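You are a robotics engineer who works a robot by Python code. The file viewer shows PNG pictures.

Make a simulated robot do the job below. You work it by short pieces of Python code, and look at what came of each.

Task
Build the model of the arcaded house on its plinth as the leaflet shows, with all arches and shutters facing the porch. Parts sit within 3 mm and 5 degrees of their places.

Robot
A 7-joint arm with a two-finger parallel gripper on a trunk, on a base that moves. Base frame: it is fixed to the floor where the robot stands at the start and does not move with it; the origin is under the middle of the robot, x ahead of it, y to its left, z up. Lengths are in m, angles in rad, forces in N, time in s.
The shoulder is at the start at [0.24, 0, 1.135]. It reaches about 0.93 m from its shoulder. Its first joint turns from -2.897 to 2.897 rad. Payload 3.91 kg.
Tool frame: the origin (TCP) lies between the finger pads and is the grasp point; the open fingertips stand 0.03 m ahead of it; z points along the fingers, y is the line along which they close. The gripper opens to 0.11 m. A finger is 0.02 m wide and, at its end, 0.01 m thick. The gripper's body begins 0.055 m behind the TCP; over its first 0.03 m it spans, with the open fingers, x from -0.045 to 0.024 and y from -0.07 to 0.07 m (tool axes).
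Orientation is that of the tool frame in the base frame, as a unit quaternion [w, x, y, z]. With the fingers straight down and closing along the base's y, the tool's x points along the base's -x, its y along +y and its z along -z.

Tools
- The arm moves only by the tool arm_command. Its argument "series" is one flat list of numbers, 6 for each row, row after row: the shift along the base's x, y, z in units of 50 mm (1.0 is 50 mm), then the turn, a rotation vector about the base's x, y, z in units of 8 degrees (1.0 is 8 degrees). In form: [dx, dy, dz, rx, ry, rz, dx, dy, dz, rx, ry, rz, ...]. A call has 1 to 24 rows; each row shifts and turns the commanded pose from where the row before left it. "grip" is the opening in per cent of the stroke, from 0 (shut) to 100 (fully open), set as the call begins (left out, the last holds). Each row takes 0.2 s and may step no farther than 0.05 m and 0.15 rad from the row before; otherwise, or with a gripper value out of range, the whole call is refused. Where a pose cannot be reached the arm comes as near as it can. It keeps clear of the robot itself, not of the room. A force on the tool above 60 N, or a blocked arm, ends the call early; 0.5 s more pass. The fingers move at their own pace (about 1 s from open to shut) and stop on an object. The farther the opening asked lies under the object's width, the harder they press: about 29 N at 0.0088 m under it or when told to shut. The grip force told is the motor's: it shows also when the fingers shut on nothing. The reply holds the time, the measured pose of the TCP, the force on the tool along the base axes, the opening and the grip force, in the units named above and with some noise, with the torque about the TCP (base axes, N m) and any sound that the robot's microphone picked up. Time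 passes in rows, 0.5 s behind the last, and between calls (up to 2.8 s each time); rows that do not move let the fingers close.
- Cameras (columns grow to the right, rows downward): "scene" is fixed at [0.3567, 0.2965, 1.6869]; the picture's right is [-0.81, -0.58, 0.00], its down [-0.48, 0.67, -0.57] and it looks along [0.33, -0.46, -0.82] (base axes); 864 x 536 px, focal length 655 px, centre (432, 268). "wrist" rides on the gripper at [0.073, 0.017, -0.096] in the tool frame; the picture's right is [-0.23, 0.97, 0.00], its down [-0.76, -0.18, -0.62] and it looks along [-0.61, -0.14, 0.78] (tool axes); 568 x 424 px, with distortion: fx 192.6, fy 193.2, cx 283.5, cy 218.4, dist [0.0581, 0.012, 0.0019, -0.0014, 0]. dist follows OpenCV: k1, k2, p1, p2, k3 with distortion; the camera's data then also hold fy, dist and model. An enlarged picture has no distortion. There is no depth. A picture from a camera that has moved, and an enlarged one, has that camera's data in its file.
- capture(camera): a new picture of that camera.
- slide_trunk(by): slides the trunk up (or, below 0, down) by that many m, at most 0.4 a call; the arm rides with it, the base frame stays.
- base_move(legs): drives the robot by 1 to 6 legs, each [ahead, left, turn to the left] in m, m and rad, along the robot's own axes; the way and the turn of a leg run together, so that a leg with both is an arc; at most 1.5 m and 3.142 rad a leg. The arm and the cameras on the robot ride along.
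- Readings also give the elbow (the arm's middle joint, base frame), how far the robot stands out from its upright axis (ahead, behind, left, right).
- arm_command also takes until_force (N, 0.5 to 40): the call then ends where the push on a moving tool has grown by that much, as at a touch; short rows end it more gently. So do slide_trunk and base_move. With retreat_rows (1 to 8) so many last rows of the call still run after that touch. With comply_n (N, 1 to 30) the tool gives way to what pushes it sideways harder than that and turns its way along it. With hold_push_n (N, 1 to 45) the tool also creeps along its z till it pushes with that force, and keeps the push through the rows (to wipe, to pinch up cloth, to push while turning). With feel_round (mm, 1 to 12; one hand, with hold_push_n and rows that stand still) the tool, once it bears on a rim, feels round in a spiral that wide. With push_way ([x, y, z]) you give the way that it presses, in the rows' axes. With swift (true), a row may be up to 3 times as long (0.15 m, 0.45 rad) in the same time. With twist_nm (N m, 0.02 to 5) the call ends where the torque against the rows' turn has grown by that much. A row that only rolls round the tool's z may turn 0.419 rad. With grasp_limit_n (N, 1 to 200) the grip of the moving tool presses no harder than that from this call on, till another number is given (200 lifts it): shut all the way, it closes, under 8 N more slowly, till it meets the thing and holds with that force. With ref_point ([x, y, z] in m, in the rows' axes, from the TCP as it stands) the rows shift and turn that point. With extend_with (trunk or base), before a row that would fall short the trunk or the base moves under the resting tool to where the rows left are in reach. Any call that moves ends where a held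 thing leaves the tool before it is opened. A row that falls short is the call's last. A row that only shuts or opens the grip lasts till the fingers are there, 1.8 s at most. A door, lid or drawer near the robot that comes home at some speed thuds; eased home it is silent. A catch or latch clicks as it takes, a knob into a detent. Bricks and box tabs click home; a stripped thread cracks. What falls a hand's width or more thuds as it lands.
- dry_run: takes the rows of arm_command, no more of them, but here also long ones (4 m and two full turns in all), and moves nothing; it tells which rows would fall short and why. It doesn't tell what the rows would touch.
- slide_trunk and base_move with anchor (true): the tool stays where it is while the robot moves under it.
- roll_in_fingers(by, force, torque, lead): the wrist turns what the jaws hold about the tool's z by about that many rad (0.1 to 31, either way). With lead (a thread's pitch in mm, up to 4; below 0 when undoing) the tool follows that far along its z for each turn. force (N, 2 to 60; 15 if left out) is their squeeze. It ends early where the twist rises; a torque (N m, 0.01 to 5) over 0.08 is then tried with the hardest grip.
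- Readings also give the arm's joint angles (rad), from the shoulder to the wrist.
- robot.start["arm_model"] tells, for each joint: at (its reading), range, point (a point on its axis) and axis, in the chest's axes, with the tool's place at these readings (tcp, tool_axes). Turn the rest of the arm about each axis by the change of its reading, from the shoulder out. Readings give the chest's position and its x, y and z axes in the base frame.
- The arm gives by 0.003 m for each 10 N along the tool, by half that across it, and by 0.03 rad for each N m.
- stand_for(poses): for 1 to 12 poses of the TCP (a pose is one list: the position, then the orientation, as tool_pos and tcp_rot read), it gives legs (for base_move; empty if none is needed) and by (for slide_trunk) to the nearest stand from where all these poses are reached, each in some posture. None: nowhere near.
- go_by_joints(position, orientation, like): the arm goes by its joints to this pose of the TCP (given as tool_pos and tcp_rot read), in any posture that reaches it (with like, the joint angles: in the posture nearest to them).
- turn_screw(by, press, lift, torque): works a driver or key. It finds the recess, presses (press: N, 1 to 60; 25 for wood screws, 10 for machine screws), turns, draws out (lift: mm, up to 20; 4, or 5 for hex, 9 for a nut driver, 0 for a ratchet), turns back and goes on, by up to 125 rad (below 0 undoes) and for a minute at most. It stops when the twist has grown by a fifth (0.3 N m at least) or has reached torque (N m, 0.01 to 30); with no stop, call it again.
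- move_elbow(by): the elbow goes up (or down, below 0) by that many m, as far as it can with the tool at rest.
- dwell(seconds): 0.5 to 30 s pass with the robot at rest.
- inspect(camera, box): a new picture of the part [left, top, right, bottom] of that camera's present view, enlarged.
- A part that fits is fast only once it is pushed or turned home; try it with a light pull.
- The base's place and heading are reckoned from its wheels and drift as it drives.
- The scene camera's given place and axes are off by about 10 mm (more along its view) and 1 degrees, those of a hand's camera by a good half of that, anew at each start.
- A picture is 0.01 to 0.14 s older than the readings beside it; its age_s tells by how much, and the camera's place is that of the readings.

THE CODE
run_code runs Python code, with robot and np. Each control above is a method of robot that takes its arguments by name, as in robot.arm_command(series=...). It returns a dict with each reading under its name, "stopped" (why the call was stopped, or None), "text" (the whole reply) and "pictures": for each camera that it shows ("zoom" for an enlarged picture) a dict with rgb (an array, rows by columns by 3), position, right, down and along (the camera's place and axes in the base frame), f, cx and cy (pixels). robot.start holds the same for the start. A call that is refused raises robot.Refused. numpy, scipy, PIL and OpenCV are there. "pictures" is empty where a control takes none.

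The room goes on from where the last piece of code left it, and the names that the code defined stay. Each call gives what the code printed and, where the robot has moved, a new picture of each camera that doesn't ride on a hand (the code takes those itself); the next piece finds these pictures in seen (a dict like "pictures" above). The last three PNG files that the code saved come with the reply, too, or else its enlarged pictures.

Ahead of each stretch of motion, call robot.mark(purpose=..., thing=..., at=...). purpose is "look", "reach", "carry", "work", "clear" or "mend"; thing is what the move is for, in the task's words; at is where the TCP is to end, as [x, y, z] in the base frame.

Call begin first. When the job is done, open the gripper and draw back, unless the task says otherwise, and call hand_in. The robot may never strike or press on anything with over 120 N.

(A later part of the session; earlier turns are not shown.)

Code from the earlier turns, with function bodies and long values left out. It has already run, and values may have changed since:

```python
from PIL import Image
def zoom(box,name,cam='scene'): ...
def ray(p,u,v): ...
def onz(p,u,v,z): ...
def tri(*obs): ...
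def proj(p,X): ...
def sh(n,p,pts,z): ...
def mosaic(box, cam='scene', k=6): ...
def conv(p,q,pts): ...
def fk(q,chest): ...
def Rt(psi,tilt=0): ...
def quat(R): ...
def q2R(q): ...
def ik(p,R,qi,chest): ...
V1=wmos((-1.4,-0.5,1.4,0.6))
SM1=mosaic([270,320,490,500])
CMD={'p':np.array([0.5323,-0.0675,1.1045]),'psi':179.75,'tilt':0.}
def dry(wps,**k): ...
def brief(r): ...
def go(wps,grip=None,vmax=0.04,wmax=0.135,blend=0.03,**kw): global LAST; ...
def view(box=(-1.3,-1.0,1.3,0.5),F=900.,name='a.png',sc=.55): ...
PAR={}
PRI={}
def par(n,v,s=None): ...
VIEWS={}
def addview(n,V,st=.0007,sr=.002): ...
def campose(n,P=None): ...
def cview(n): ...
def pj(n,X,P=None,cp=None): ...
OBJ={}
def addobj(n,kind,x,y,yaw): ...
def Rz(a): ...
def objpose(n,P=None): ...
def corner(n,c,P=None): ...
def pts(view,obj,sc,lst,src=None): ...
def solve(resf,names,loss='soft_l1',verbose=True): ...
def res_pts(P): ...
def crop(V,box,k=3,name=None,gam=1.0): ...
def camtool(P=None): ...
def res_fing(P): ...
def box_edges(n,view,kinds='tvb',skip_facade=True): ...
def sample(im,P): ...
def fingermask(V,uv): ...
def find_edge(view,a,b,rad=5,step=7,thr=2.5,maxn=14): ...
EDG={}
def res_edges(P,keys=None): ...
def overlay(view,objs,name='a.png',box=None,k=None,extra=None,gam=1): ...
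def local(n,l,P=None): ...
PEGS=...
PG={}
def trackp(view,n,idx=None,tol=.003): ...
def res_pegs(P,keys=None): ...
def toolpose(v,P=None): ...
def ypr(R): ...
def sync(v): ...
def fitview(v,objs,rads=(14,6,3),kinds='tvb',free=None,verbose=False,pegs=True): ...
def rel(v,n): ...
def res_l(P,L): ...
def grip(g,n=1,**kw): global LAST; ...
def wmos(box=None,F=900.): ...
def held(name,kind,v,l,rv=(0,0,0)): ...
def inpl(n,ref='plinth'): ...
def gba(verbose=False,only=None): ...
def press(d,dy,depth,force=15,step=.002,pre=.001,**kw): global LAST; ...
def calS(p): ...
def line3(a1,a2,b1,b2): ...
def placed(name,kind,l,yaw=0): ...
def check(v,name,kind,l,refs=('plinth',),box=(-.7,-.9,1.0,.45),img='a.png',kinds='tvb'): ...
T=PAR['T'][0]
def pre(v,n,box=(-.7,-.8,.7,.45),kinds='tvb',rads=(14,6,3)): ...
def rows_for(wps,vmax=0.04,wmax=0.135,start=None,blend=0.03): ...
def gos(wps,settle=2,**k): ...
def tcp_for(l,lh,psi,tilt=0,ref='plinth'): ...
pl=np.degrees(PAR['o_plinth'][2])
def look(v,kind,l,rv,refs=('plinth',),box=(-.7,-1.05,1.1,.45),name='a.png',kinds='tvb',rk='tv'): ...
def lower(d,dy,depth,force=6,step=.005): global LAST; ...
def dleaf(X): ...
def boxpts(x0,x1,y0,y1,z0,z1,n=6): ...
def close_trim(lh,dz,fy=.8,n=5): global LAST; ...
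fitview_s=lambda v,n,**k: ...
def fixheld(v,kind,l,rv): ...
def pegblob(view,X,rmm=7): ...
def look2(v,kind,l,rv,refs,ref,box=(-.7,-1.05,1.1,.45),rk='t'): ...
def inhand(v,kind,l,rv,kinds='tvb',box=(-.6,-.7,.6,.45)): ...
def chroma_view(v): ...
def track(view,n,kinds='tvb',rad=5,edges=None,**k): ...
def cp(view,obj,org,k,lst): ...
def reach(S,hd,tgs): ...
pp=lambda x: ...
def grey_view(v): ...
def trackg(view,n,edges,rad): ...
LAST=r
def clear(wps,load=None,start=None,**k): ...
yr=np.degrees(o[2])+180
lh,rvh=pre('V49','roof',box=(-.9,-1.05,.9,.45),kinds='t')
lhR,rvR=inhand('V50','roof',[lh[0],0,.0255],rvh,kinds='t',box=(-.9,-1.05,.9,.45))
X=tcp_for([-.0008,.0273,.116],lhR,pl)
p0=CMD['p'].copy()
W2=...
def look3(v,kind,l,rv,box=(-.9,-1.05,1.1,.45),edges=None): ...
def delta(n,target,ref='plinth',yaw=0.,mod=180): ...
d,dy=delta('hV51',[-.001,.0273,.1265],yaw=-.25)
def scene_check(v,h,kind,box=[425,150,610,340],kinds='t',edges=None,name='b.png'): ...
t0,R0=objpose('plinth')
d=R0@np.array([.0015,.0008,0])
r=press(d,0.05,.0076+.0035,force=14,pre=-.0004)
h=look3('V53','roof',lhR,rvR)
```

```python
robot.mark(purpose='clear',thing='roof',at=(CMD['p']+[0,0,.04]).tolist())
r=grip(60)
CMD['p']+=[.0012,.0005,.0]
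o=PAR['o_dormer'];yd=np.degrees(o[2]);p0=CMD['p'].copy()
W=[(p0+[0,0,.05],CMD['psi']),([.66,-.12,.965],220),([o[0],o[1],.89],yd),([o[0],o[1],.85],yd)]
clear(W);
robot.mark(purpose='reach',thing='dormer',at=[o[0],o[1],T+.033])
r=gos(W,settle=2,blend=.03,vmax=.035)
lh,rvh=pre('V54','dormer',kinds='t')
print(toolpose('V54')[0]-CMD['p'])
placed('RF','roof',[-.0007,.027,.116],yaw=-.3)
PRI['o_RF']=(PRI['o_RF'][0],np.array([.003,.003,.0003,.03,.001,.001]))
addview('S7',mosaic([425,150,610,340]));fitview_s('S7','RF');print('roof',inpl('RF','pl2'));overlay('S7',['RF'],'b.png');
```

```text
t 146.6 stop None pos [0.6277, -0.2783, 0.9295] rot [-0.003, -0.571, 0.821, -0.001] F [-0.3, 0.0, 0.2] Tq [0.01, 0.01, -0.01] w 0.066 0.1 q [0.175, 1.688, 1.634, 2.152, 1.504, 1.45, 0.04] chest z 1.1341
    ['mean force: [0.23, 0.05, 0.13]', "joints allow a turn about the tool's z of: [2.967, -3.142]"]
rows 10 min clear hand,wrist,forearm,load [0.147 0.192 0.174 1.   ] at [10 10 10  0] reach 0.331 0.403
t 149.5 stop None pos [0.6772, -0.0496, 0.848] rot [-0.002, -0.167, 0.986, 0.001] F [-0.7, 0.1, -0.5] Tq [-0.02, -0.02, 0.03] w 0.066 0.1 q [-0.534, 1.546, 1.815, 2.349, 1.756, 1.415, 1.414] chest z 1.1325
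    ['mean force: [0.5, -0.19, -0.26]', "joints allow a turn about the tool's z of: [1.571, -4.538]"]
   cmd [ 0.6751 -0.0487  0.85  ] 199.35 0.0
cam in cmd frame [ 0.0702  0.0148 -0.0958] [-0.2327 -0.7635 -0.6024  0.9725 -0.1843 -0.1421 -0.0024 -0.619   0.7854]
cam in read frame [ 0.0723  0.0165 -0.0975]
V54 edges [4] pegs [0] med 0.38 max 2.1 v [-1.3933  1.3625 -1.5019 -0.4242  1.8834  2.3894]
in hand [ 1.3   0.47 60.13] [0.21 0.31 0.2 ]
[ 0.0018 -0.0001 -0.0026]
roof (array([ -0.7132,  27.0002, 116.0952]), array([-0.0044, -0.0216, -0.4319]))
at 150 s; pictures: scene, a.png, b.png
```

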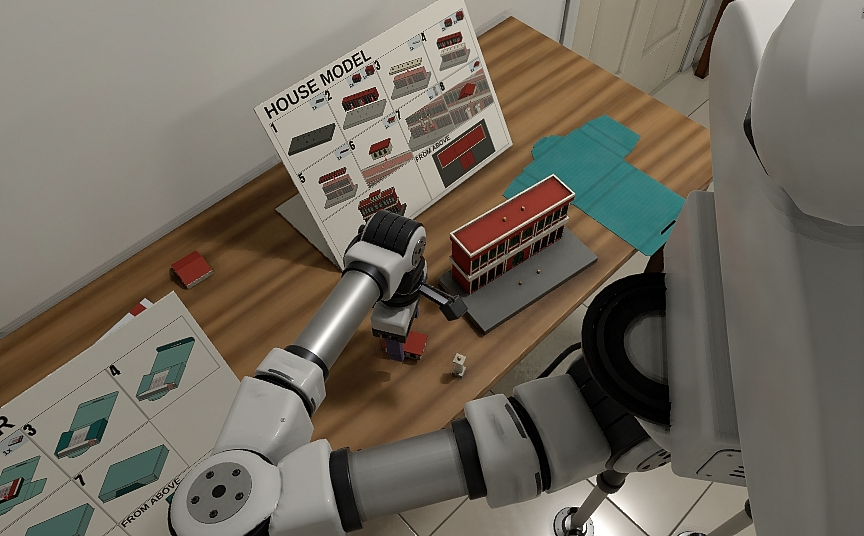

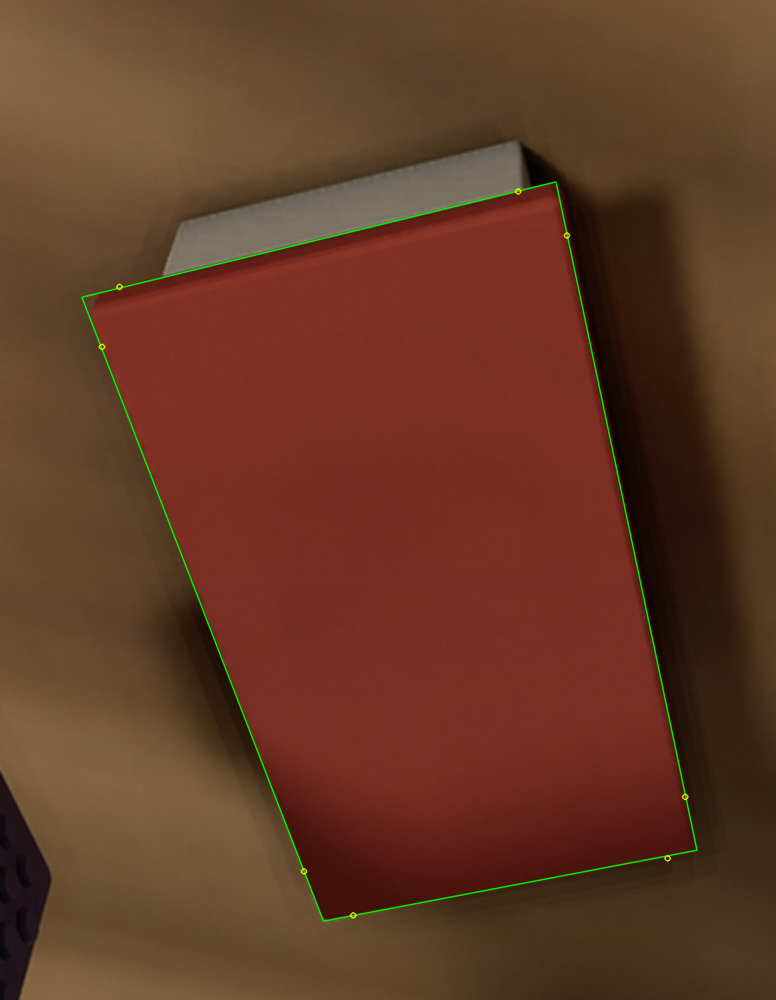

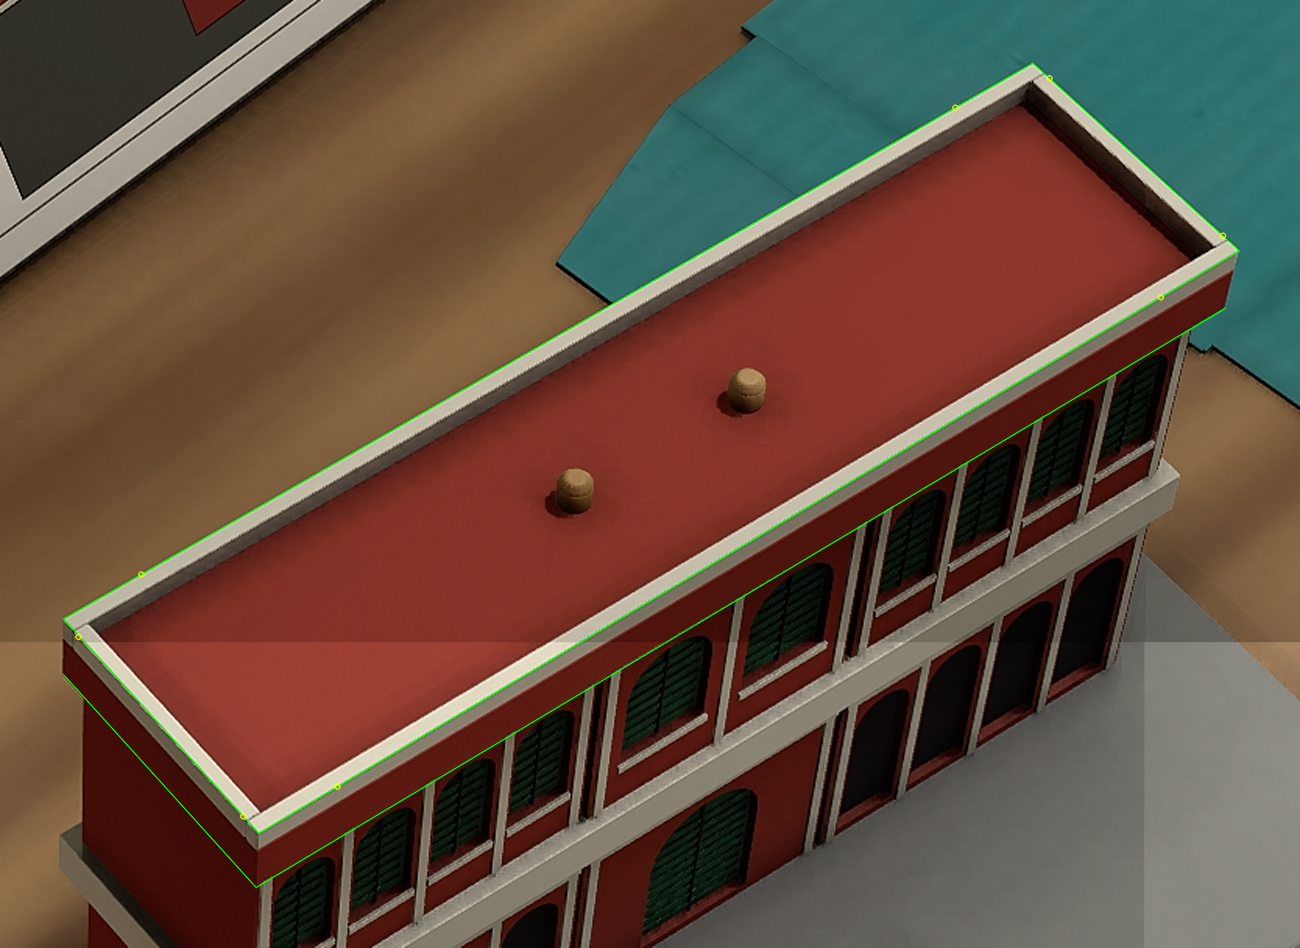

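```python
a=crop(VIEWS['V2'],(2080,0,2340,260),2.5,gam=.7);b=crop(VIEWS['V47'],(1170,880,1380,1090),650/210,gam=.6)[:650,:650]
c_=crop(SM1,(660,20,960,320),650/300,gam=.7)[:650,:650];d_=crop(V1,(1270,190,1440,360),650/170,gam=.7)[:650,:650]
Image.fromarray(np.vstack([np.hstack([a,b]),np.hstack([c_,d_])])).save('a.png')
uv=pj('V54',corner('dormer',[(1,1,1),(1,-1,1),(-1,1,1),(-1,-1,1)]));print(uv)
Image.fromarray(crop(VIEWS['V54'],(440,380,840,580),3,gam=.6)).save('b.png')
```

```text
[[432.1363 448.9429]
 [667.2831 391.7002]
 [551.8958 758.4264]
 [737.2162 723.1982]]
at 150 s; pictures: a.png, b.png
```

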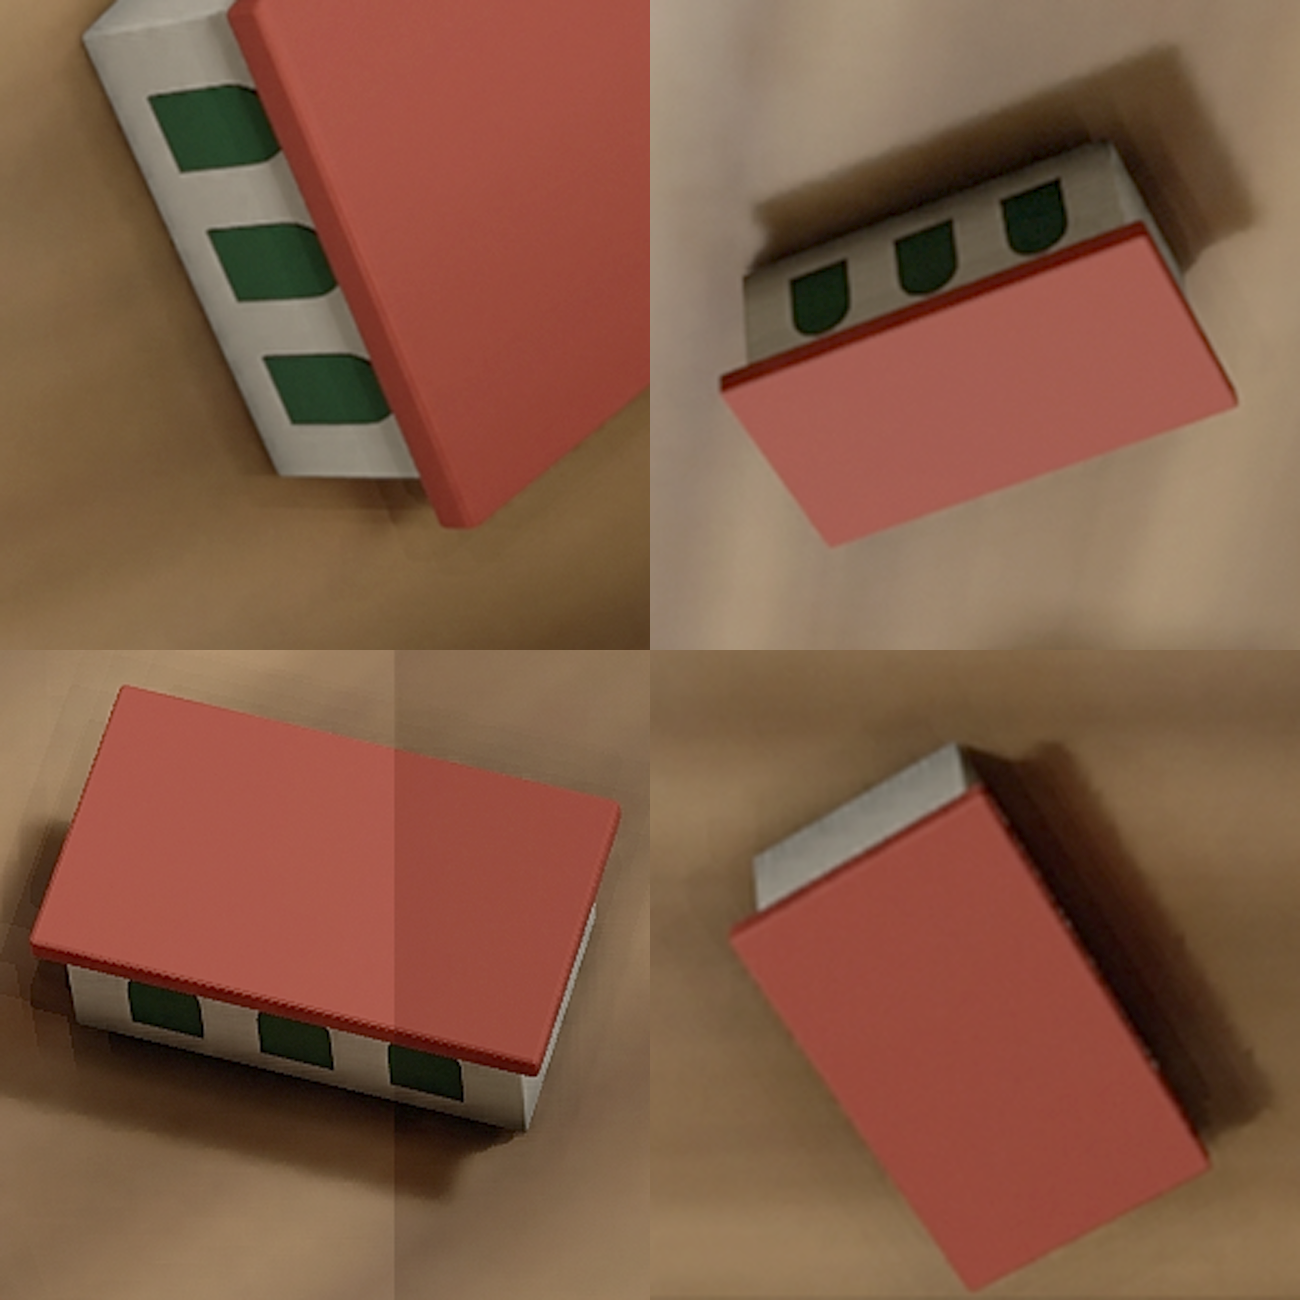

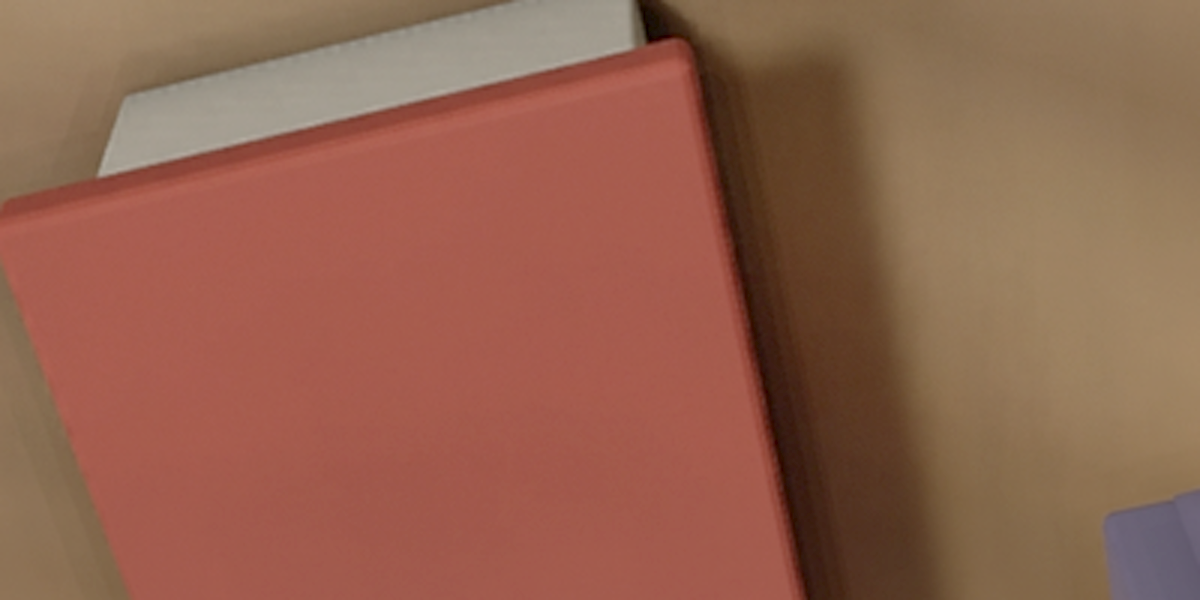

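```python
par('dm',[.062,.036,.026,.004,.056,.030],.003)
def dmpt(c,lev,P):
    L,W_,H,t,l,w=P['dm']
    return {'t':[c[0]*L/2,c[1]*W_/2,H],'l':[c[0]*L/2,c[1]*W_/2,H-t],'b':[c[0]*l/2,c[1]*w/2,0]}[lev]
def dp(view,org,k,off,lst): return [(view,c,lev,np.array(org)+(np.array(uv)-off+.5)/k-.5) for c,lev,uv in lst]
DP=dp('V2',(2080,0),2.5,(0,0),[((1,1),'b',(83,37)),((-1,1),'b',(277,475)),((1,1),'l',(228,14)),((-1,1),'l',(442,529)),((-1,1),'t',(480,529))])
DP+=dp('V47',(1170,880),650/210,(650,0),[((1,-1),'b',(743,274)),((-1,-1),'b',(1107,141)),((1,-1),'l',(721,377)),((1,-1),'t',(719,393)),((-1,-1),'l',(1142,220)),((-1,-1),'t',(1146,235)),((-1,1),'t',(1239,406)),((1,1),'t',(832,549))])
DP+=dp('S1',(660,20),650/300,(0,650),[((-1,1),'t',(122,684)),((1,1),'t',(622,804)),((1,-1),'t',(540,1063)),((-1,-1),'t',(29,938)),((-1,-1),'b',(75,1025)),((1,-1),'b',(527,1132))])
DP+=dp('V1',(1270,190),650/170,(650,650),[((1,1),'t',(730,942)),((1,-1),'t',(987,795)),((-1,-1),'t',(1211,1166)),((-1,1),'t',(971,1293)),((1,1),'b',(753,858)),((1,-1),'b',(957,742))])
DP+=dp('V54',(440,380),3,(0,0),[((1,1),'b',(126,96)),((1,1),'l',(3,199)),((1,-1),'l',(691,35)),((1,-1),'t',(698,58))])
e={l[:2]:l[2] for l in EDG['V54','dormer']}
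def inter(a,b):
    l1=np.cross([*a[0],1],[*a[1],1]);l2=np.cross([*b[0],1],[*b[1],1]);x=np.cross(l1,l2);return x[:2]/x[2]
far=e[((-1,-1,1),(-1,1,1))]
DP+=[('V54',(-1,s),'t',inter(far,e[((-1,s,1),(1,s,1))])) for s in(1,-1)]
rdm=lambda P:np.concatenate([(pj(v,local('dormer',dmpt(c,lev,P),P),P)[0]-uv)/1. for v,c,lev,uv in DP])
solve(rdm,['dm','o_dormer','v_V54']);print(rdm(PAR).round(1));print(rel('V54','dormer'))
```

```text
dm [61.5 35.6 25.1  3.5 55.5 29.7] +- [0.2 0.1 0.2 0.2 0.2 0.2] 
o_dormer [ 675.2  -48.4 3474.9] +- [0.1 0.1 1.7] yaw 199.10
v_V54 [-1.8  1.1 -1.1  0.7  1.4  1.8] +- [0.3 0.3 0.5 1.9 1.9 1.7] 
[-0.5  0.2  0.3  0.3 -0.  -1.2  0.6  0.1 -1.2  0.5  0.  -0.2 -0.2 -1.8 -0.5 -0.8  0.4 -0.   0.1 -0.5  0.1  0.5  0.1  0.7 -0.4  0.1  0.3 -0.5 -1.1 -1.1 -2.1
  0.4  0.4  1.   1.4 -0.8 -1.1  0.6 -0.1 -0.4 -1.1 -0.  -0.   0.5 -0.2  0.1  0.4 -0.3 -0.4 -0.7  0.4 -0.7  0.   0.  -0.2 -0.2 -1.4  0.3  1.1  0.6  0.4 -0.4]
(array([0.0007, 0.0007, 0.0606]), array([ 0.2592,  0.2597, -0.0167]))
at 150 s; pictures: none, as the robot has not moved
```

```python
par('d_dormer',[.0615,.0356,.0251],.0001)
DME=[(((-1,-1,1),(-1,1,1)),'r'),(((-1,1,1),(1,1,1)),'r'),(((-1,-1,.93),(1,-1,.93)),'r'),(((1,-1,.86),(1,1,.86)),'r'),(((.9024,-.834,0),(.9024,.834,0)),'n'),(((.9024,.834,0),(.9024,.834,.4)),'n')]
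def trackc(view,n,spec,rad):
    out=[]
    for (c0,c1),m in spec:
        a,b=pj(view,corner(n,[c0,c1]))
        if m=='n': q=find_edge(view,a,b,rad,step=4)
        else:
            VIEWS['_t']=chroma_view(view) if m=='r' else grey_view(view);q=find_edge('_t',a,b,rad,thr=14);del VIEWS['_t']
        if q is not None: out.append((c0,c1,q,.7))
    EDG[view,n]=out
def fitc(v,n,spec,free,rads=(14,6,3),pegs=False):
    keys=[(v,n)]
    for rad in rads:
        trackc(v,n,spec,rad)
        if pegs: trackp(v,n)
        solve(lambda P:np.r_[res_edges(P,keys),res_pegs(P,keys)],free,loss='cauchy',verbose=False)
    print(v,n,res_edges(PAR,keys).round(1),res_pegs(PAR,keys).round(1));a=rel(v,n);print('in hand',(a[0]*1000).round(2),a[1].round(2));return a
lh,rvh=rel('V54','dormer')
d=Rt(CMD['psi'])@np.array([lh[0],lh[1],lh[2]-.033])
r=go([(CMD['p']+d,CMD['psi'])],vmax=.016)
addview('V55',view((-.6,-.7,.6,.45),name=None),.002,.002);lh,rvh=fitc('V55','dormer',DME,['v_V55'],rads=(22,8,3))
assert abs(lh[1])<.005 and abs(lh[0])<.004 and .031<lh[2]<.038
r=close_trim(lh,0,fy=.5,n=6);assert .03<r['gripper_width']<.04 and r['finger_force']>20
addview('V56',view((-.6,-.7,.6,.45),name=None),.001,.002);held('hV56','dormer','V56',[lh[0],0,lh[2]],rvh)
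lhM,rvM=fitc('V56','hV56',DME,['o_hV56']);overlay('V56',['hV56'],'a.png',gam=.7);
```

```text
t 150.8 stop None pos [0.6754, -0.0496, 0.8232] rot [-0.002, -0.168, 0.986, 0.001] F [0.1, 0.5, -0.5] Tq [0.02, 0.0, -0.01] w 0.066 0.1 q [-0.527, 1.517, 1.885, 2.332, 1.824, 1.384, 1.407] chest z 1.1325
    ["joints allow a turn about the tool's z of: [1.571, -4.538]"]
   cmd [ 0.6741 -0.0483  0.8224] 199.35 0.0
cam in cmd frame [ 0.0717  0.0137 -0.0956] [-0.2315 -0.7651 -0.6008  0.9728 -0.1835 -0.1413 -0.0022 -0.6171  0.7868]
cam in read frame [ 0.0728  0.0156 -0.0945]
V55 dormer [ 0.3  1.5  0.2 -4.8  0.8  3.1 -1.1  0.2 -0.8 -0.3  0.6  0.9] []
in hand [-0.59  0.22 34.27] [0.24 0.24 0.07]
t 153.0 stop None pos [0.6744, -0.049, 0.8222] rot [-0.002, -0.167, 0.986, 0.0] F [0.1, -0.8, -0.8] Tq [-0.02, 0.0, 0.02] w 0.0347 28.8 q [-0.529, 1.518, 1.887, 2.334, 1.826, 1.384, 1.407] chest z 1.1325
    ['mean force: [-0.01, 0.19, -0.24]', "joints allow a turn about the tool's z of: [1.571, -4.538]"]
cam in cmd frame [ 0.0736  0.0156 -0.0957] [-0.2299 -0.764  -0.6027  0.9732 -0.1818 -0.141  -0.0018 -0.619   0.7853]
cam in read frame [ 0.074   0.0164 -0.0956]
V56 hV56 [-0.2  0.5  0.6 -0.3  0.   7.3 -0.2  0.8 -0.8 -0.6  0.3  0.6] []
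in hand [-0.99  0.01 34.37] [0.16 0.01 0.05]
at 153 s; pictures: scene, a.png
```

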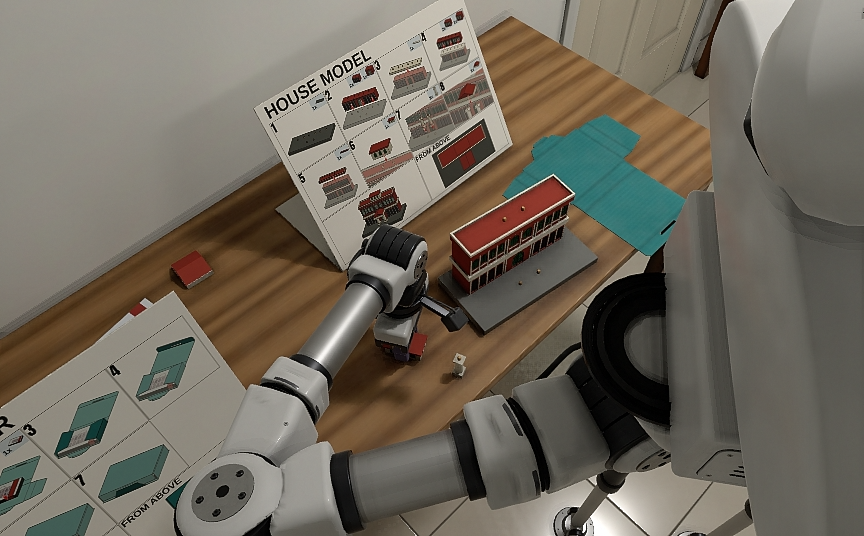

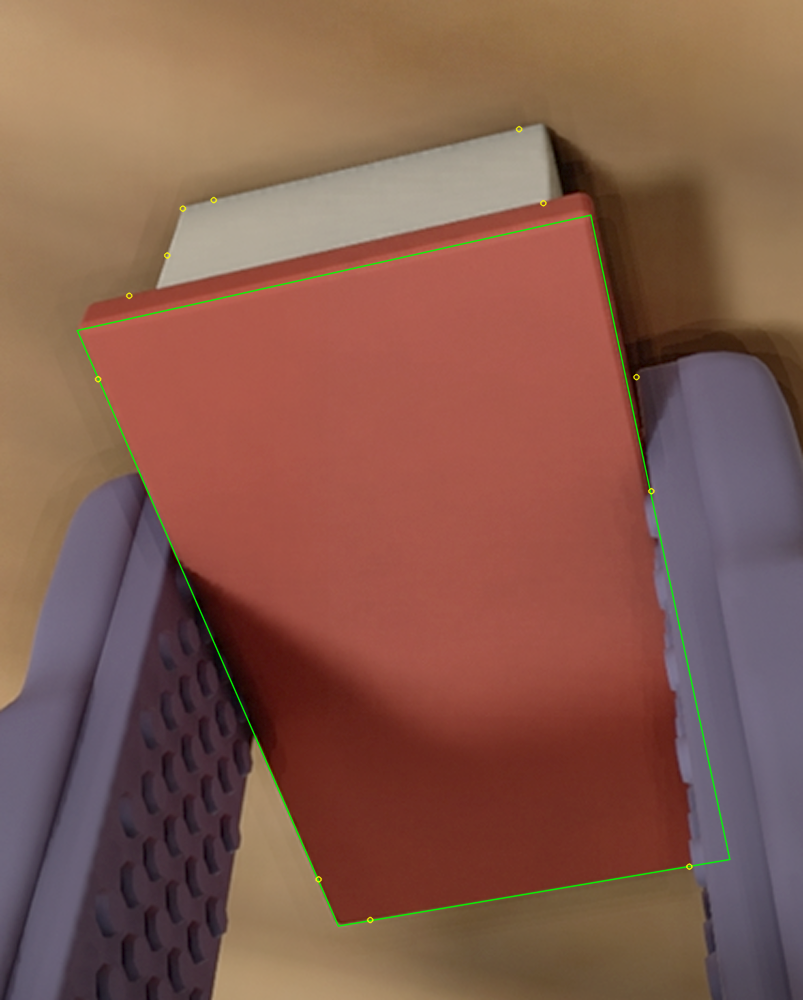

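```python
X=tcp_for([0,0,.010],lhM,pl-.3,ref='RF');p0=CMD['p'].copy()
robot.mark(purpose='carry',thing='dormer',at=X.tolist())
W2=[(p0+[0,0,.06],CMD['psi']),([.665,-.10,.985],220),(X+[0,0,.05],pl-.3),(X+[0,0,.019],pl-.3)]
r=gos(W2,blend=.035,vmax=.035,settle=3)
def look4(v,kind,l,rv,refs,ref,box=(-.7,-1.05,1.1,.45)):
    h=look2(v,kind,l,rv,refs,ref,box);return h
h=look4('V57','dormer',lhM,rvM,['RF'],'RF');print(res_edges(PAR,[('V57','RF')]).round(1))
scene_check('S8',h,'dormer')
print(inpl('sS8','RF'))
```

```text
t 156.3 stop None pos [0.6264, -0.2781, 0.9665] rot [-0.001, -0.571, 0.821, 0.001] F [-0.2, -0.3, -0.5] Tq [-0.01, -0.01, 0.0] w 0.0347 28.9 q [0.171, 1.777, 1.574, 2.147, 1.395, 1.457, 0.054] chest z 1.134
    ['mean force: [0.06, 0.07, -0.4]', "joints allow a turn about the tool's z of: [2.967, -3.142]"]
   cmd [ 0.6285 -0.2772  0.9668] 249.91 0.0
cam in cmd frame [ 0.074   0.0181 -0.0941] [-0.2298 -0.7603 -0.6076  0.9733 -0.1811 -0.1414 -0.0026 -0.6239  0.7815]
cam in read frame [ 0.0726  0.0163 -0.0943]
V57 edges [4] pegs [0] med 0.15 max 0.3 v [-0.8503  0.3949  1.4744 -1.5543  0.9491  0.5314]
in RF [ 0.59 -1.84 28.21] [0.02 0.09 0.05] tool [-0.0019  0.     -0.0008]
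[-0.1  0.1  0.2  0.3  0.1 -0.3 -0.1 -0.2]
scene: in plinth [ -2.45  24.91 144.28] [ 0.01  0.07 -0.42] [-4.6  0.7  0.1 -0.2  1.  -0.7] 0
(array([-1.7151, -2.1076, 28.1894]), array([0.0182, 0.0891, 0.008 ]))
at 156 s; pictures: scene, a.png, b.png
```

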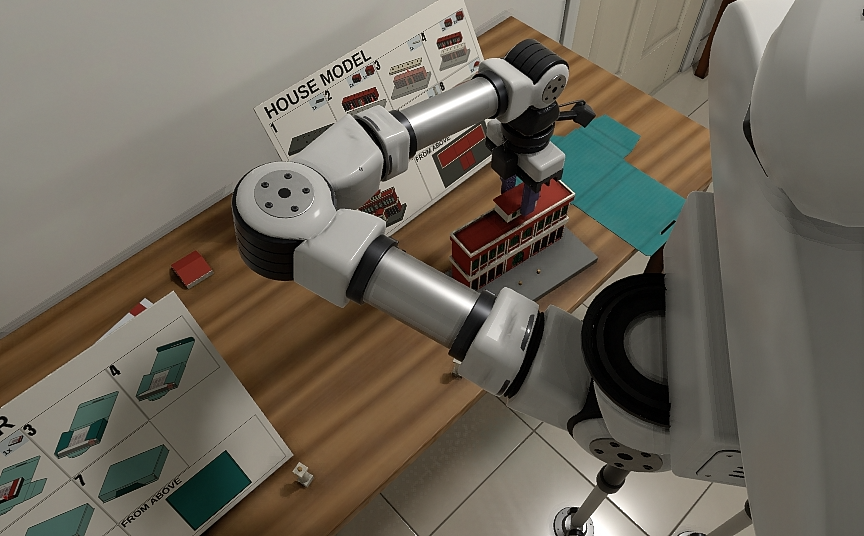

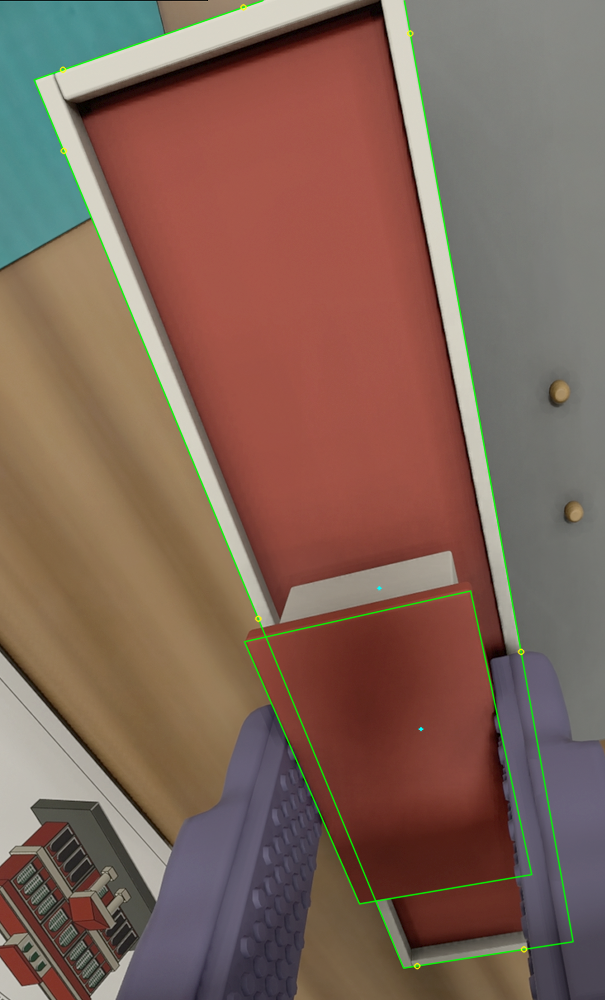

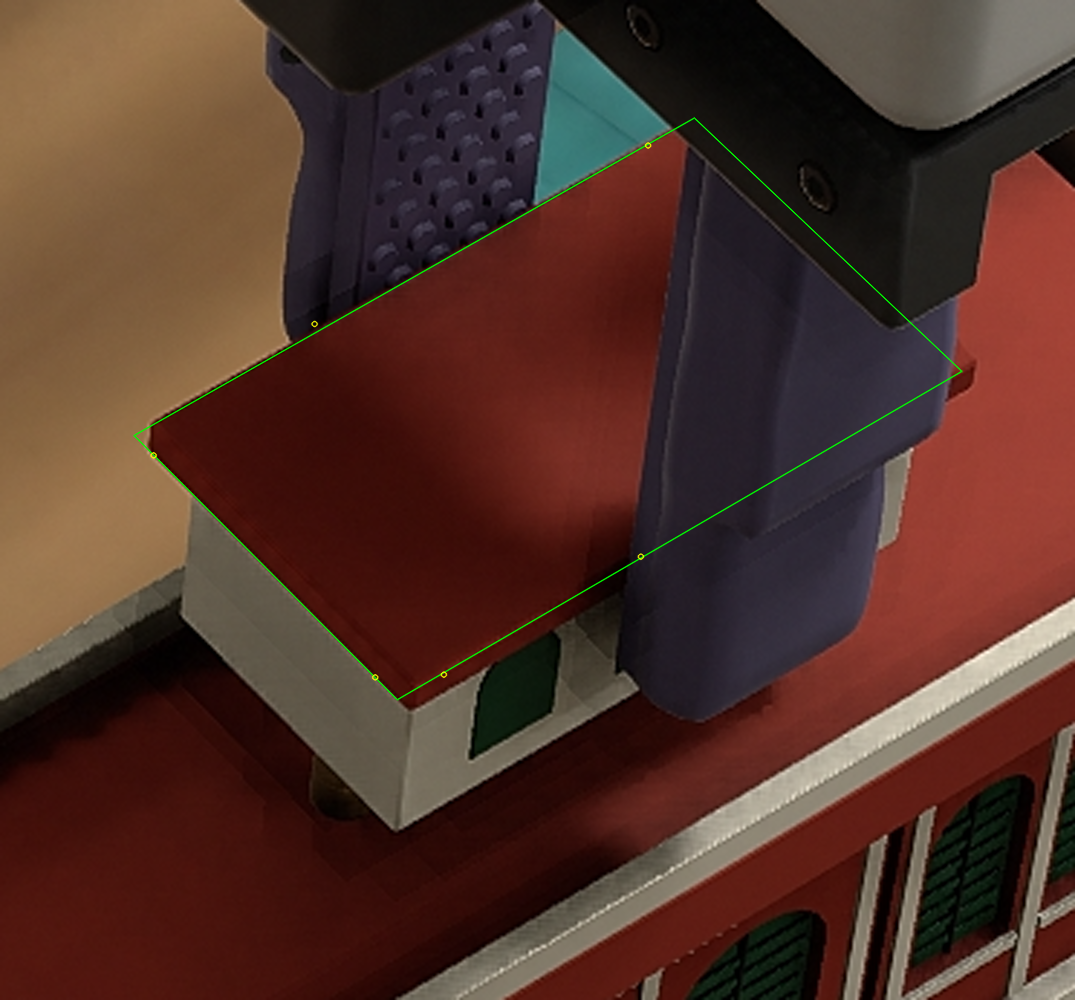

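```python
d,dy=delta('hV57',[.0004,0,.020],ref='RF',yaw=0.1)
r=gos([(CMD['p']+d,CMD['psi']+dy*.8)],vmax=.005,settle=1)
h=look4('V58','dormer',lhM,rvM,['RF'],'RF');print(res_edges(PAR,[('V58','RF')]).round(1))
```

```text
t 157.4 stop None pos [0.6299, -0.279, 0.9589] rot [-0.001, -0.571, 0.821, 0.001] F [-0.6, 0.3, -0.5] Tq [0.02, 0.03, 0.0] w 0.0347 29.1 q [0.175, 1.768, 1.592, 2.142, 1.41, 1.447, 0.058] chest z 1.134
    ["joints allow a turn about the tool's z of: [2.967, -3.142]"]
   cmd [ 0.6303 -0.2776  0.9586] 249.95 0.0
cam in cmd frame [ 0.0736  0.0176 -0.0955] [-0.2313 -0.761  -0.6061  0.9729 -0.1833 -0.1411 -0.0038 -0.6223  0.7828]
cam in read frame [ 0.0723  0.0176 -0.0951]
V58 edges [4] pegs [0] med 0.03 max 0.1 v [-0.6847 -0.456   0.4709 -0.4157  0.282   1.3233]
in RF [ 0.73  0.77 20.35] [-0.06  0.07  0.05] tool [-0.0012 -0.0005 -0.0004]
[-0.   0.  -0.   0.1 -0.  -0.  -0.1  0. ]
at 157 s; pictures: scene, a.png
```

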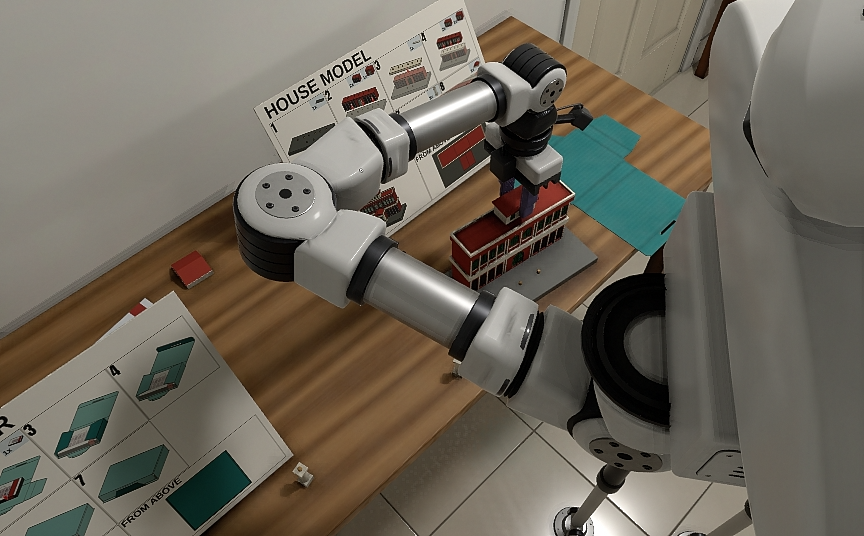

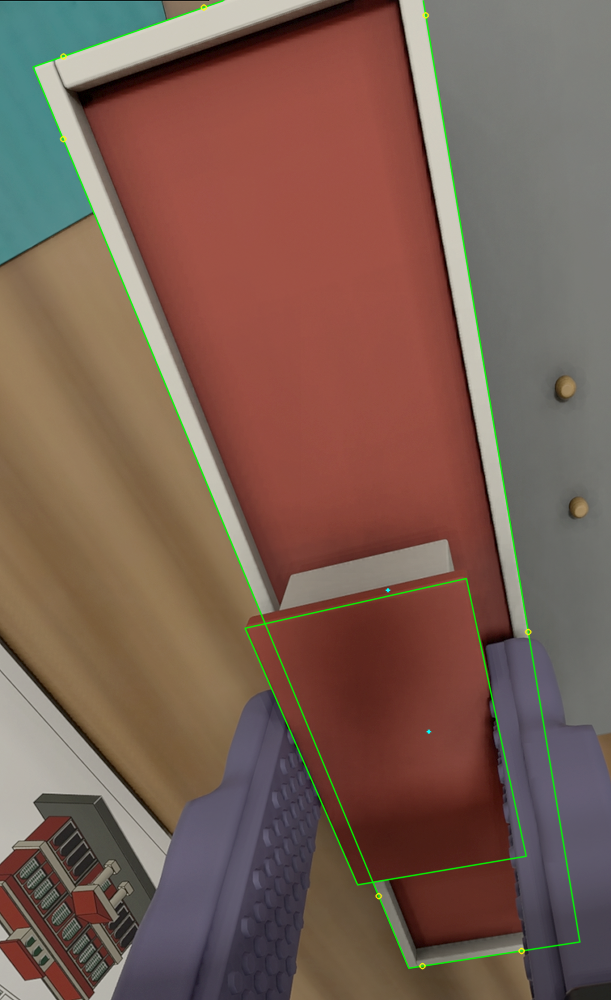

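```python
d,dy=delta('hV58',[.0004,0,.010],ref='RF',yaw=0.1)
robot.mark(purpose='work',thing='dormer',at=(CMD['p']+d).tolist())
r=press(d*[.9,.9,1],0,-d[2]+.003,force=12,pre=.001)
h=look4('V59','dormer',lhM,rvM,['RF'],'RF');print(res_edges(PAR,[('V59','RF')]).round(1))
held('k59','dormer','V59',lhM,rvM);fitc('V59','k59',[DME[i] for i in(0,1,3,4,5)],['o_k59'],rads=(5,3));print(inpl('k59','RF'))
z=zoom([470,170,578,237],'b.png')
```

```text
t 159.8 stop None pos [0.63, -0.2779, 0.9475] rot [-0.003, -0.571, 0.821, 0.001] F [-3.1, 2.5, 10.4] Tq [-0.07, 0.06, -0.01] w 0.0347 28.8 q [0.176, 1.754, 1.616, 2.142, 1.435, 1.431, 0.059] chest z 1.1325
    ['mean force: [-2.28, 2.01, 10.62]', "joints allow a turn about the tool's z of: [2.967, -3.142]"]
   cmd [ 0.6297 -0.2771  0.9452]
cam in cmd frame [ 0.0747  0.0172 -0.0977] [-0.232  -0.7626 -0.6038  0.9727 -0.1839 -0.1414 -0.0033 -0.6201  0.7844]
cam in read frame [ 0.0745  0.0178 -0.095 ]
V59 edges [4] pegs [0] med 0.14 max 0.3 v [-0.9352  1.1815  1.378  -1.3568  0.1765 -0.2937]
in RF [ 0.63 -0.05  9.8 ] [-0.04 -0.14 -0.09] tool [-0.0014 -0.0006  0.0024]
[ 0.   0.   0.2  0.2 -0.3  0.1 -0.1 -0.2]
V59 k59 [ 0.1  0.2 -0.1 -0.  -0.  -0.1 -0.3  0.6] []
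in hand [-1.78 -0.61 36.24] [ 0.2  -0.04 -0.03]
(array([-0.1579,  0.5566,  7.9156]), array([-0.0026, -0.1949, -0.1631]))
at 160 s; pictures: scene, a.png, b.png
```

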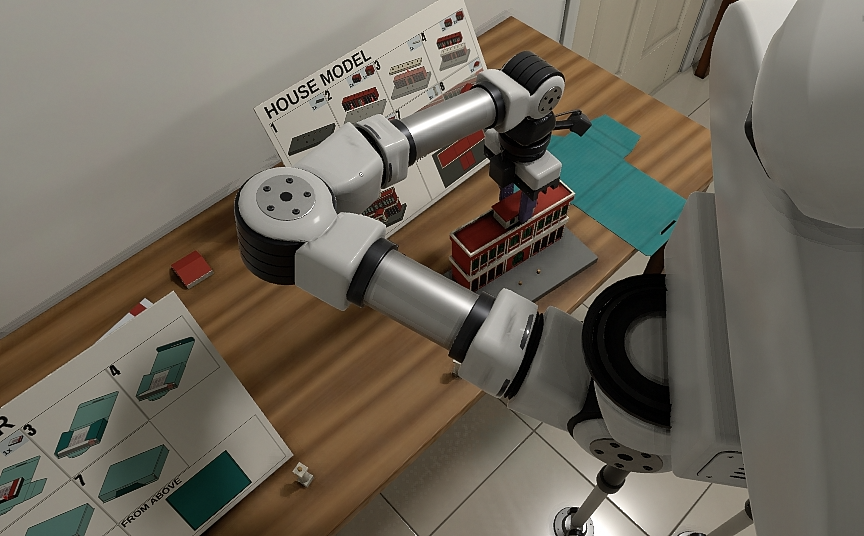

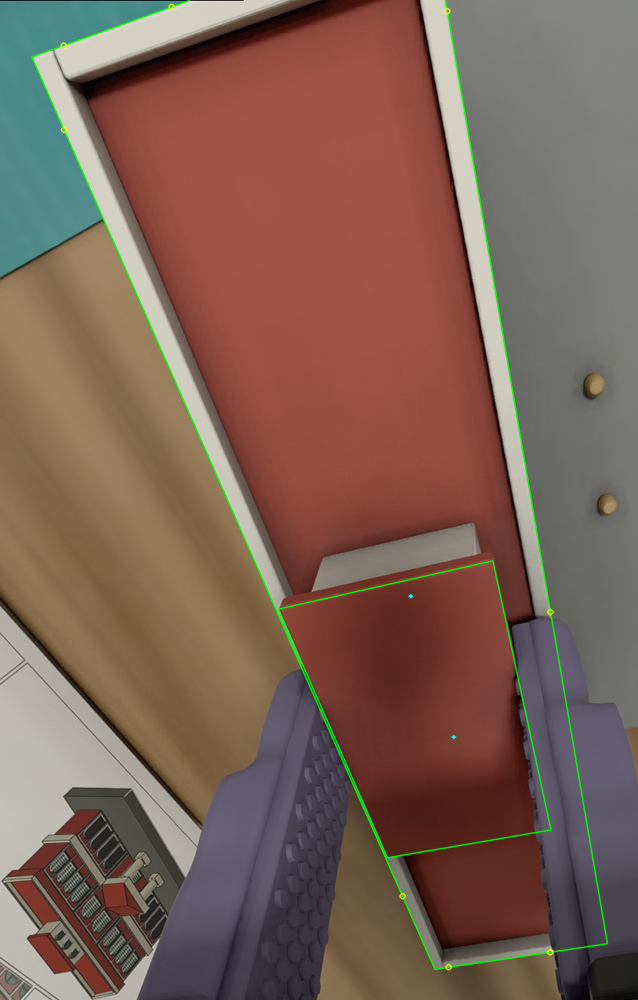

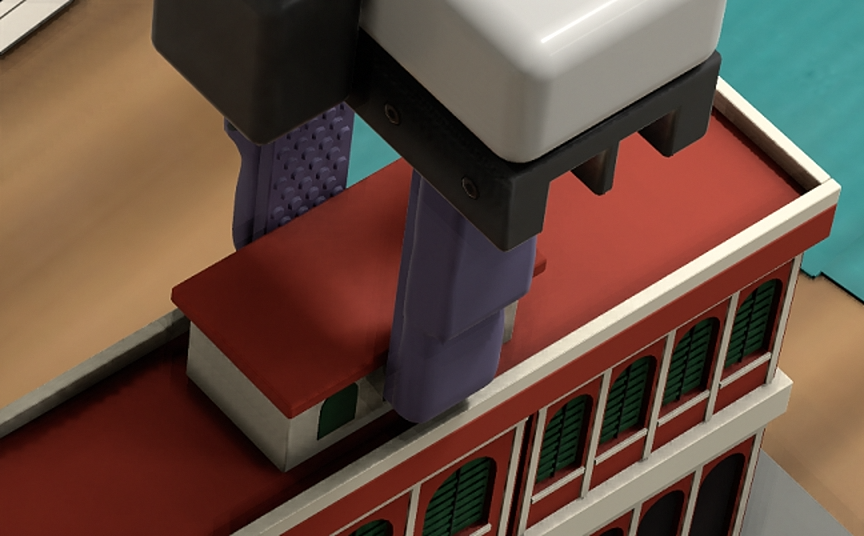

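```python
p,R=toolpose('V59');cz=calS(z)
for nm,uvs in dict(box=[(153,42),(262,148),(358,90)],rail=[(507,252),(708,133)],housing=[(525,163),(722,45)],tip=[(400,418),(497,378)]).items():
    for hh in ((.05,.058,.063,.07,.08,.09) if nm!='tip' else (-.02,-.023)):
        print(nm,hh,[(R.T@(onz(cz,*uv,p[2]+hh)-p)*1000).round(1)[:2] for uv in uvs])
z2=zoom([480,85,624,175],'a.png')
```

```text
box 0.05 [array([-32.5, -27.9]), array([-32.3,   3.2]), array([-10.1,   2.4])]
box 0.058 [array([-37.3, -22.3]), array([-37.2,   8.4]), array([-15.1,   7.7])]
box 0.063 [array([-40.4, -18.8]), array([-40.2,  11.7]), array([-18.3,  10.9])]
box 0.07 [array([-44.6, -14. ]), array([-44.4,  16.3]), array([-22.8,  15.5])]
box 0.08 [array([-50.6,  -7. ]), array([-50.4,  22.8]), array([-29.1,  22.1])]
box 0.09 [array([-56.6,   0. ]), array([-56.5,  29.3]), array([-35.4,  28.6])]
rail 0.05 [array([-12.8,  46.7]), array([33.5, 46.3])]
rail 0.058 [array([-17.8,  51.5]), array([27.9, 51. ])]
rail 0.063 [array([-21. ,  54.4]), array([24.4, 54. ])]
rail 0.07 [array([-25.4,  58.6]), array([19.5, 58.1])]
rail 0.08 [array([-31.7,  64.5]), array([12.6, 64.1])]
rail 0.09 [array([-38. ,  70.4]), array([ 5.6, 70. ])]
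housing 0.05 [array([ 2.9, 32.9]), array([49.3, 32. ])]
housing 0.058 [array([-2.3, 37.8]), array([43.5, 36.9])]
housing 0.063 [array([-5.6, 40.8]), array([39.9, 40. ])]
housing 0.07 [array([-10.2,  45.1]), array([34.9, 44.2])]
housing 0.08 [array([-16.7,  51.2]), array([27.7, 50.4])]
housing 0.09 [array([-23.2,  57.3]), array([20.5, 56.5])]
tip -0.02 [array([-10.8,  24.7]), array([10. , 27.9])]
tip -0.023 [array([-9., 23.]), array([11.8, 26.2])]
at 160 s; pictures: a.png
```

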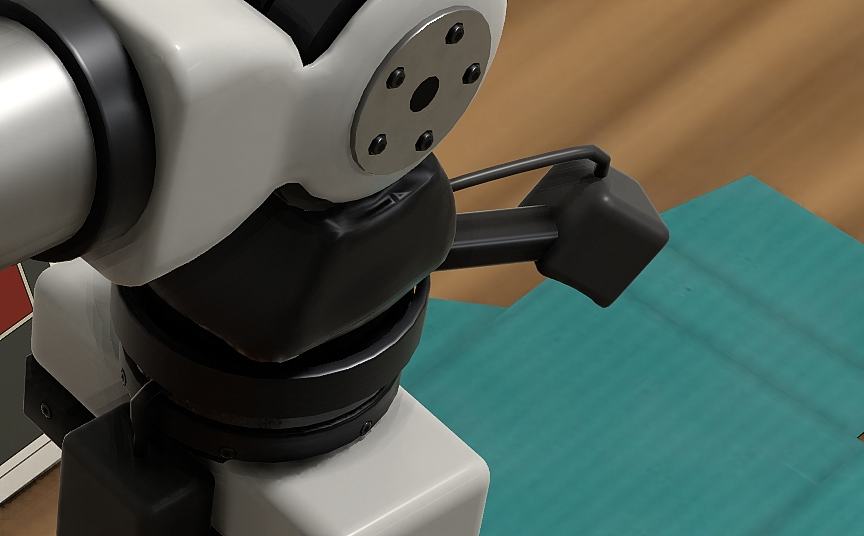

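```python
HAND=np.vstack([boxpts(-.025,.025,-.058,.058,-.112,-.062,7),boxpts(-.046,-.02,-.017,.017,-.115,-.067),boxpts(.06,.105,.0,.045,-.13,-.08),boxpts(.03,.07,0,.02,-.14,-.115,4),boxpts(-.035,.035,-.035,.035,-.16,-.11,4)])
def fingers(w): return np.vstack([boxpts(-.011,.011,s*w/2,s*(w/2+.010),0,.023,4) for s in(1,-1)]+[boxpts(-.013,.013,s*w/2,s*(w/2+.016),-.062,.003,5) for s in(1,-1)])
HOUSE=[([-.12,-.062,0],[.12,.062,.016]),([-.103,.001,.016],[.103,.053,.131]),([-.032,.009,.131],[.031,.045,.152])]
def dhouse(X,extra=()):
    t0,R0=objpose('plinth');Y=(X-t0)@R0
    return min(np.linalg.norm(np.maximum(np.maximum(np.array(a)-Y,Y-np.array(b)),0),axis=1).min() for a,b in HOUSE+list(extra))
def clearh(wps,w,load=None,start=None,extra=(),**k):
    rows,Q=rows_for(wps,start=start,**k);chest=np.array(LAST['chest position']);hd=LAST['robot x, y, heading'][2];S=chest+[.1*np.cos(hd),.1*np.sin(hd),0];res=[]
    for q in Q:
        R=Rt(q[3],q[4]);res.append([dhouse(q[:3]+HAND@R.T,extra),dhouse(q[:3]+fingers(w)@R.T,extra),dhouse(q[:3]+load@R.T,extra) if load is not None else 1,dleaf(q[:3]+HAND@R.T).min(),np.linalg.norm(q[:3]-R[:,2]*.205-S)])
    res=np.array(res);print('rows',len(rows));print((res.T*1000).round(0).astype(int))
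TL=-15;ZC=.009
def colgrasp(n,psi):
    return local(n,[0,0,.045])-Rt(psi,TL)@[0,0,ZC]
y1=np.degrees(PAR['o_c1'][2])+90;G1=colgrasp('c1',y1);p0=CMD['p'].copy();print(G1,y1)
W=[(p0+[0,0,.05],CMD['psi'],0),([.61,-.14,.99],268,-10),(G1+[0.004,-.004,.085],y1,TL),(G1+[0,0,.04],y1,TL)]
clearh(W+[(G1,y1,TL)],.055)
dry(W+[(G1,y1,TL)])
pf=pl-90;Xr=local('plinth',[.019,-.027,.061])-Rt(pf,TL)@[0,0,ZC]
colload=(boxpts(-.0075,.0075,-.0075,.0075,-.045,0,3)@Rz(np.radians(pf)).T+Rt(pf,TL)@[0,0,ZC])@Rt(pf,TL)
W2=[(G1+[.006,-.012,.045],y1,TL),([.588,-.16,.90],215,TL),([.567,-.245,.90],165,TL),(Xr+[0,0,.04],pf,TL),(Xr+[0,0,.017],pf,TL)]
clearh(W2+[(Xr,pf,TL)],.015,colload,start=dict(p=G1,psi=y1,tilt=TL))
dry(W+[(G1,y1,TL)]+W2+[(Xr,pf,TL)])
```

```text
[ 0.5846 -0.0622  0.841 ] 280.67838439724636
rows 11
[[  68   87  115  114  113  111   91   70   55   29   25   23]
 [   4    9   31   32   49   47   55   77   94   86   72   68]
 [1000 1000 1000 1000 1000 1000 1000 1000 1000 1000 1000 1000]
 [ 210  219  239  252  259  266  266  263  258  243  230  223]
 [ 406  407  400  376  353  332  312  295  283  283  289  293]]
every row is in reach
rows 19
[[ 23  21  30  42  32  28  31  33  37  35  33  31  31  33  36  40  43  37  14  11]
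 [ 67  68  72  62  53  47  43  41  35  28  26  25  24  24  24  24  23  16  14  14]
 [ 66  60  54  48  43  39  37  38  40  41  41  39  37  36  35  33  32  23  14   0]
 [223 230 238 241 245 249 251 251 253 255 258 263 268 274 279 281 282 274 259 253]
 [293 292 291 291 290 289 288 287 287 286 286 287 288 289 292 295 301 319 329 332]]
every row is in reach
at 160 s; pictures: scene
```

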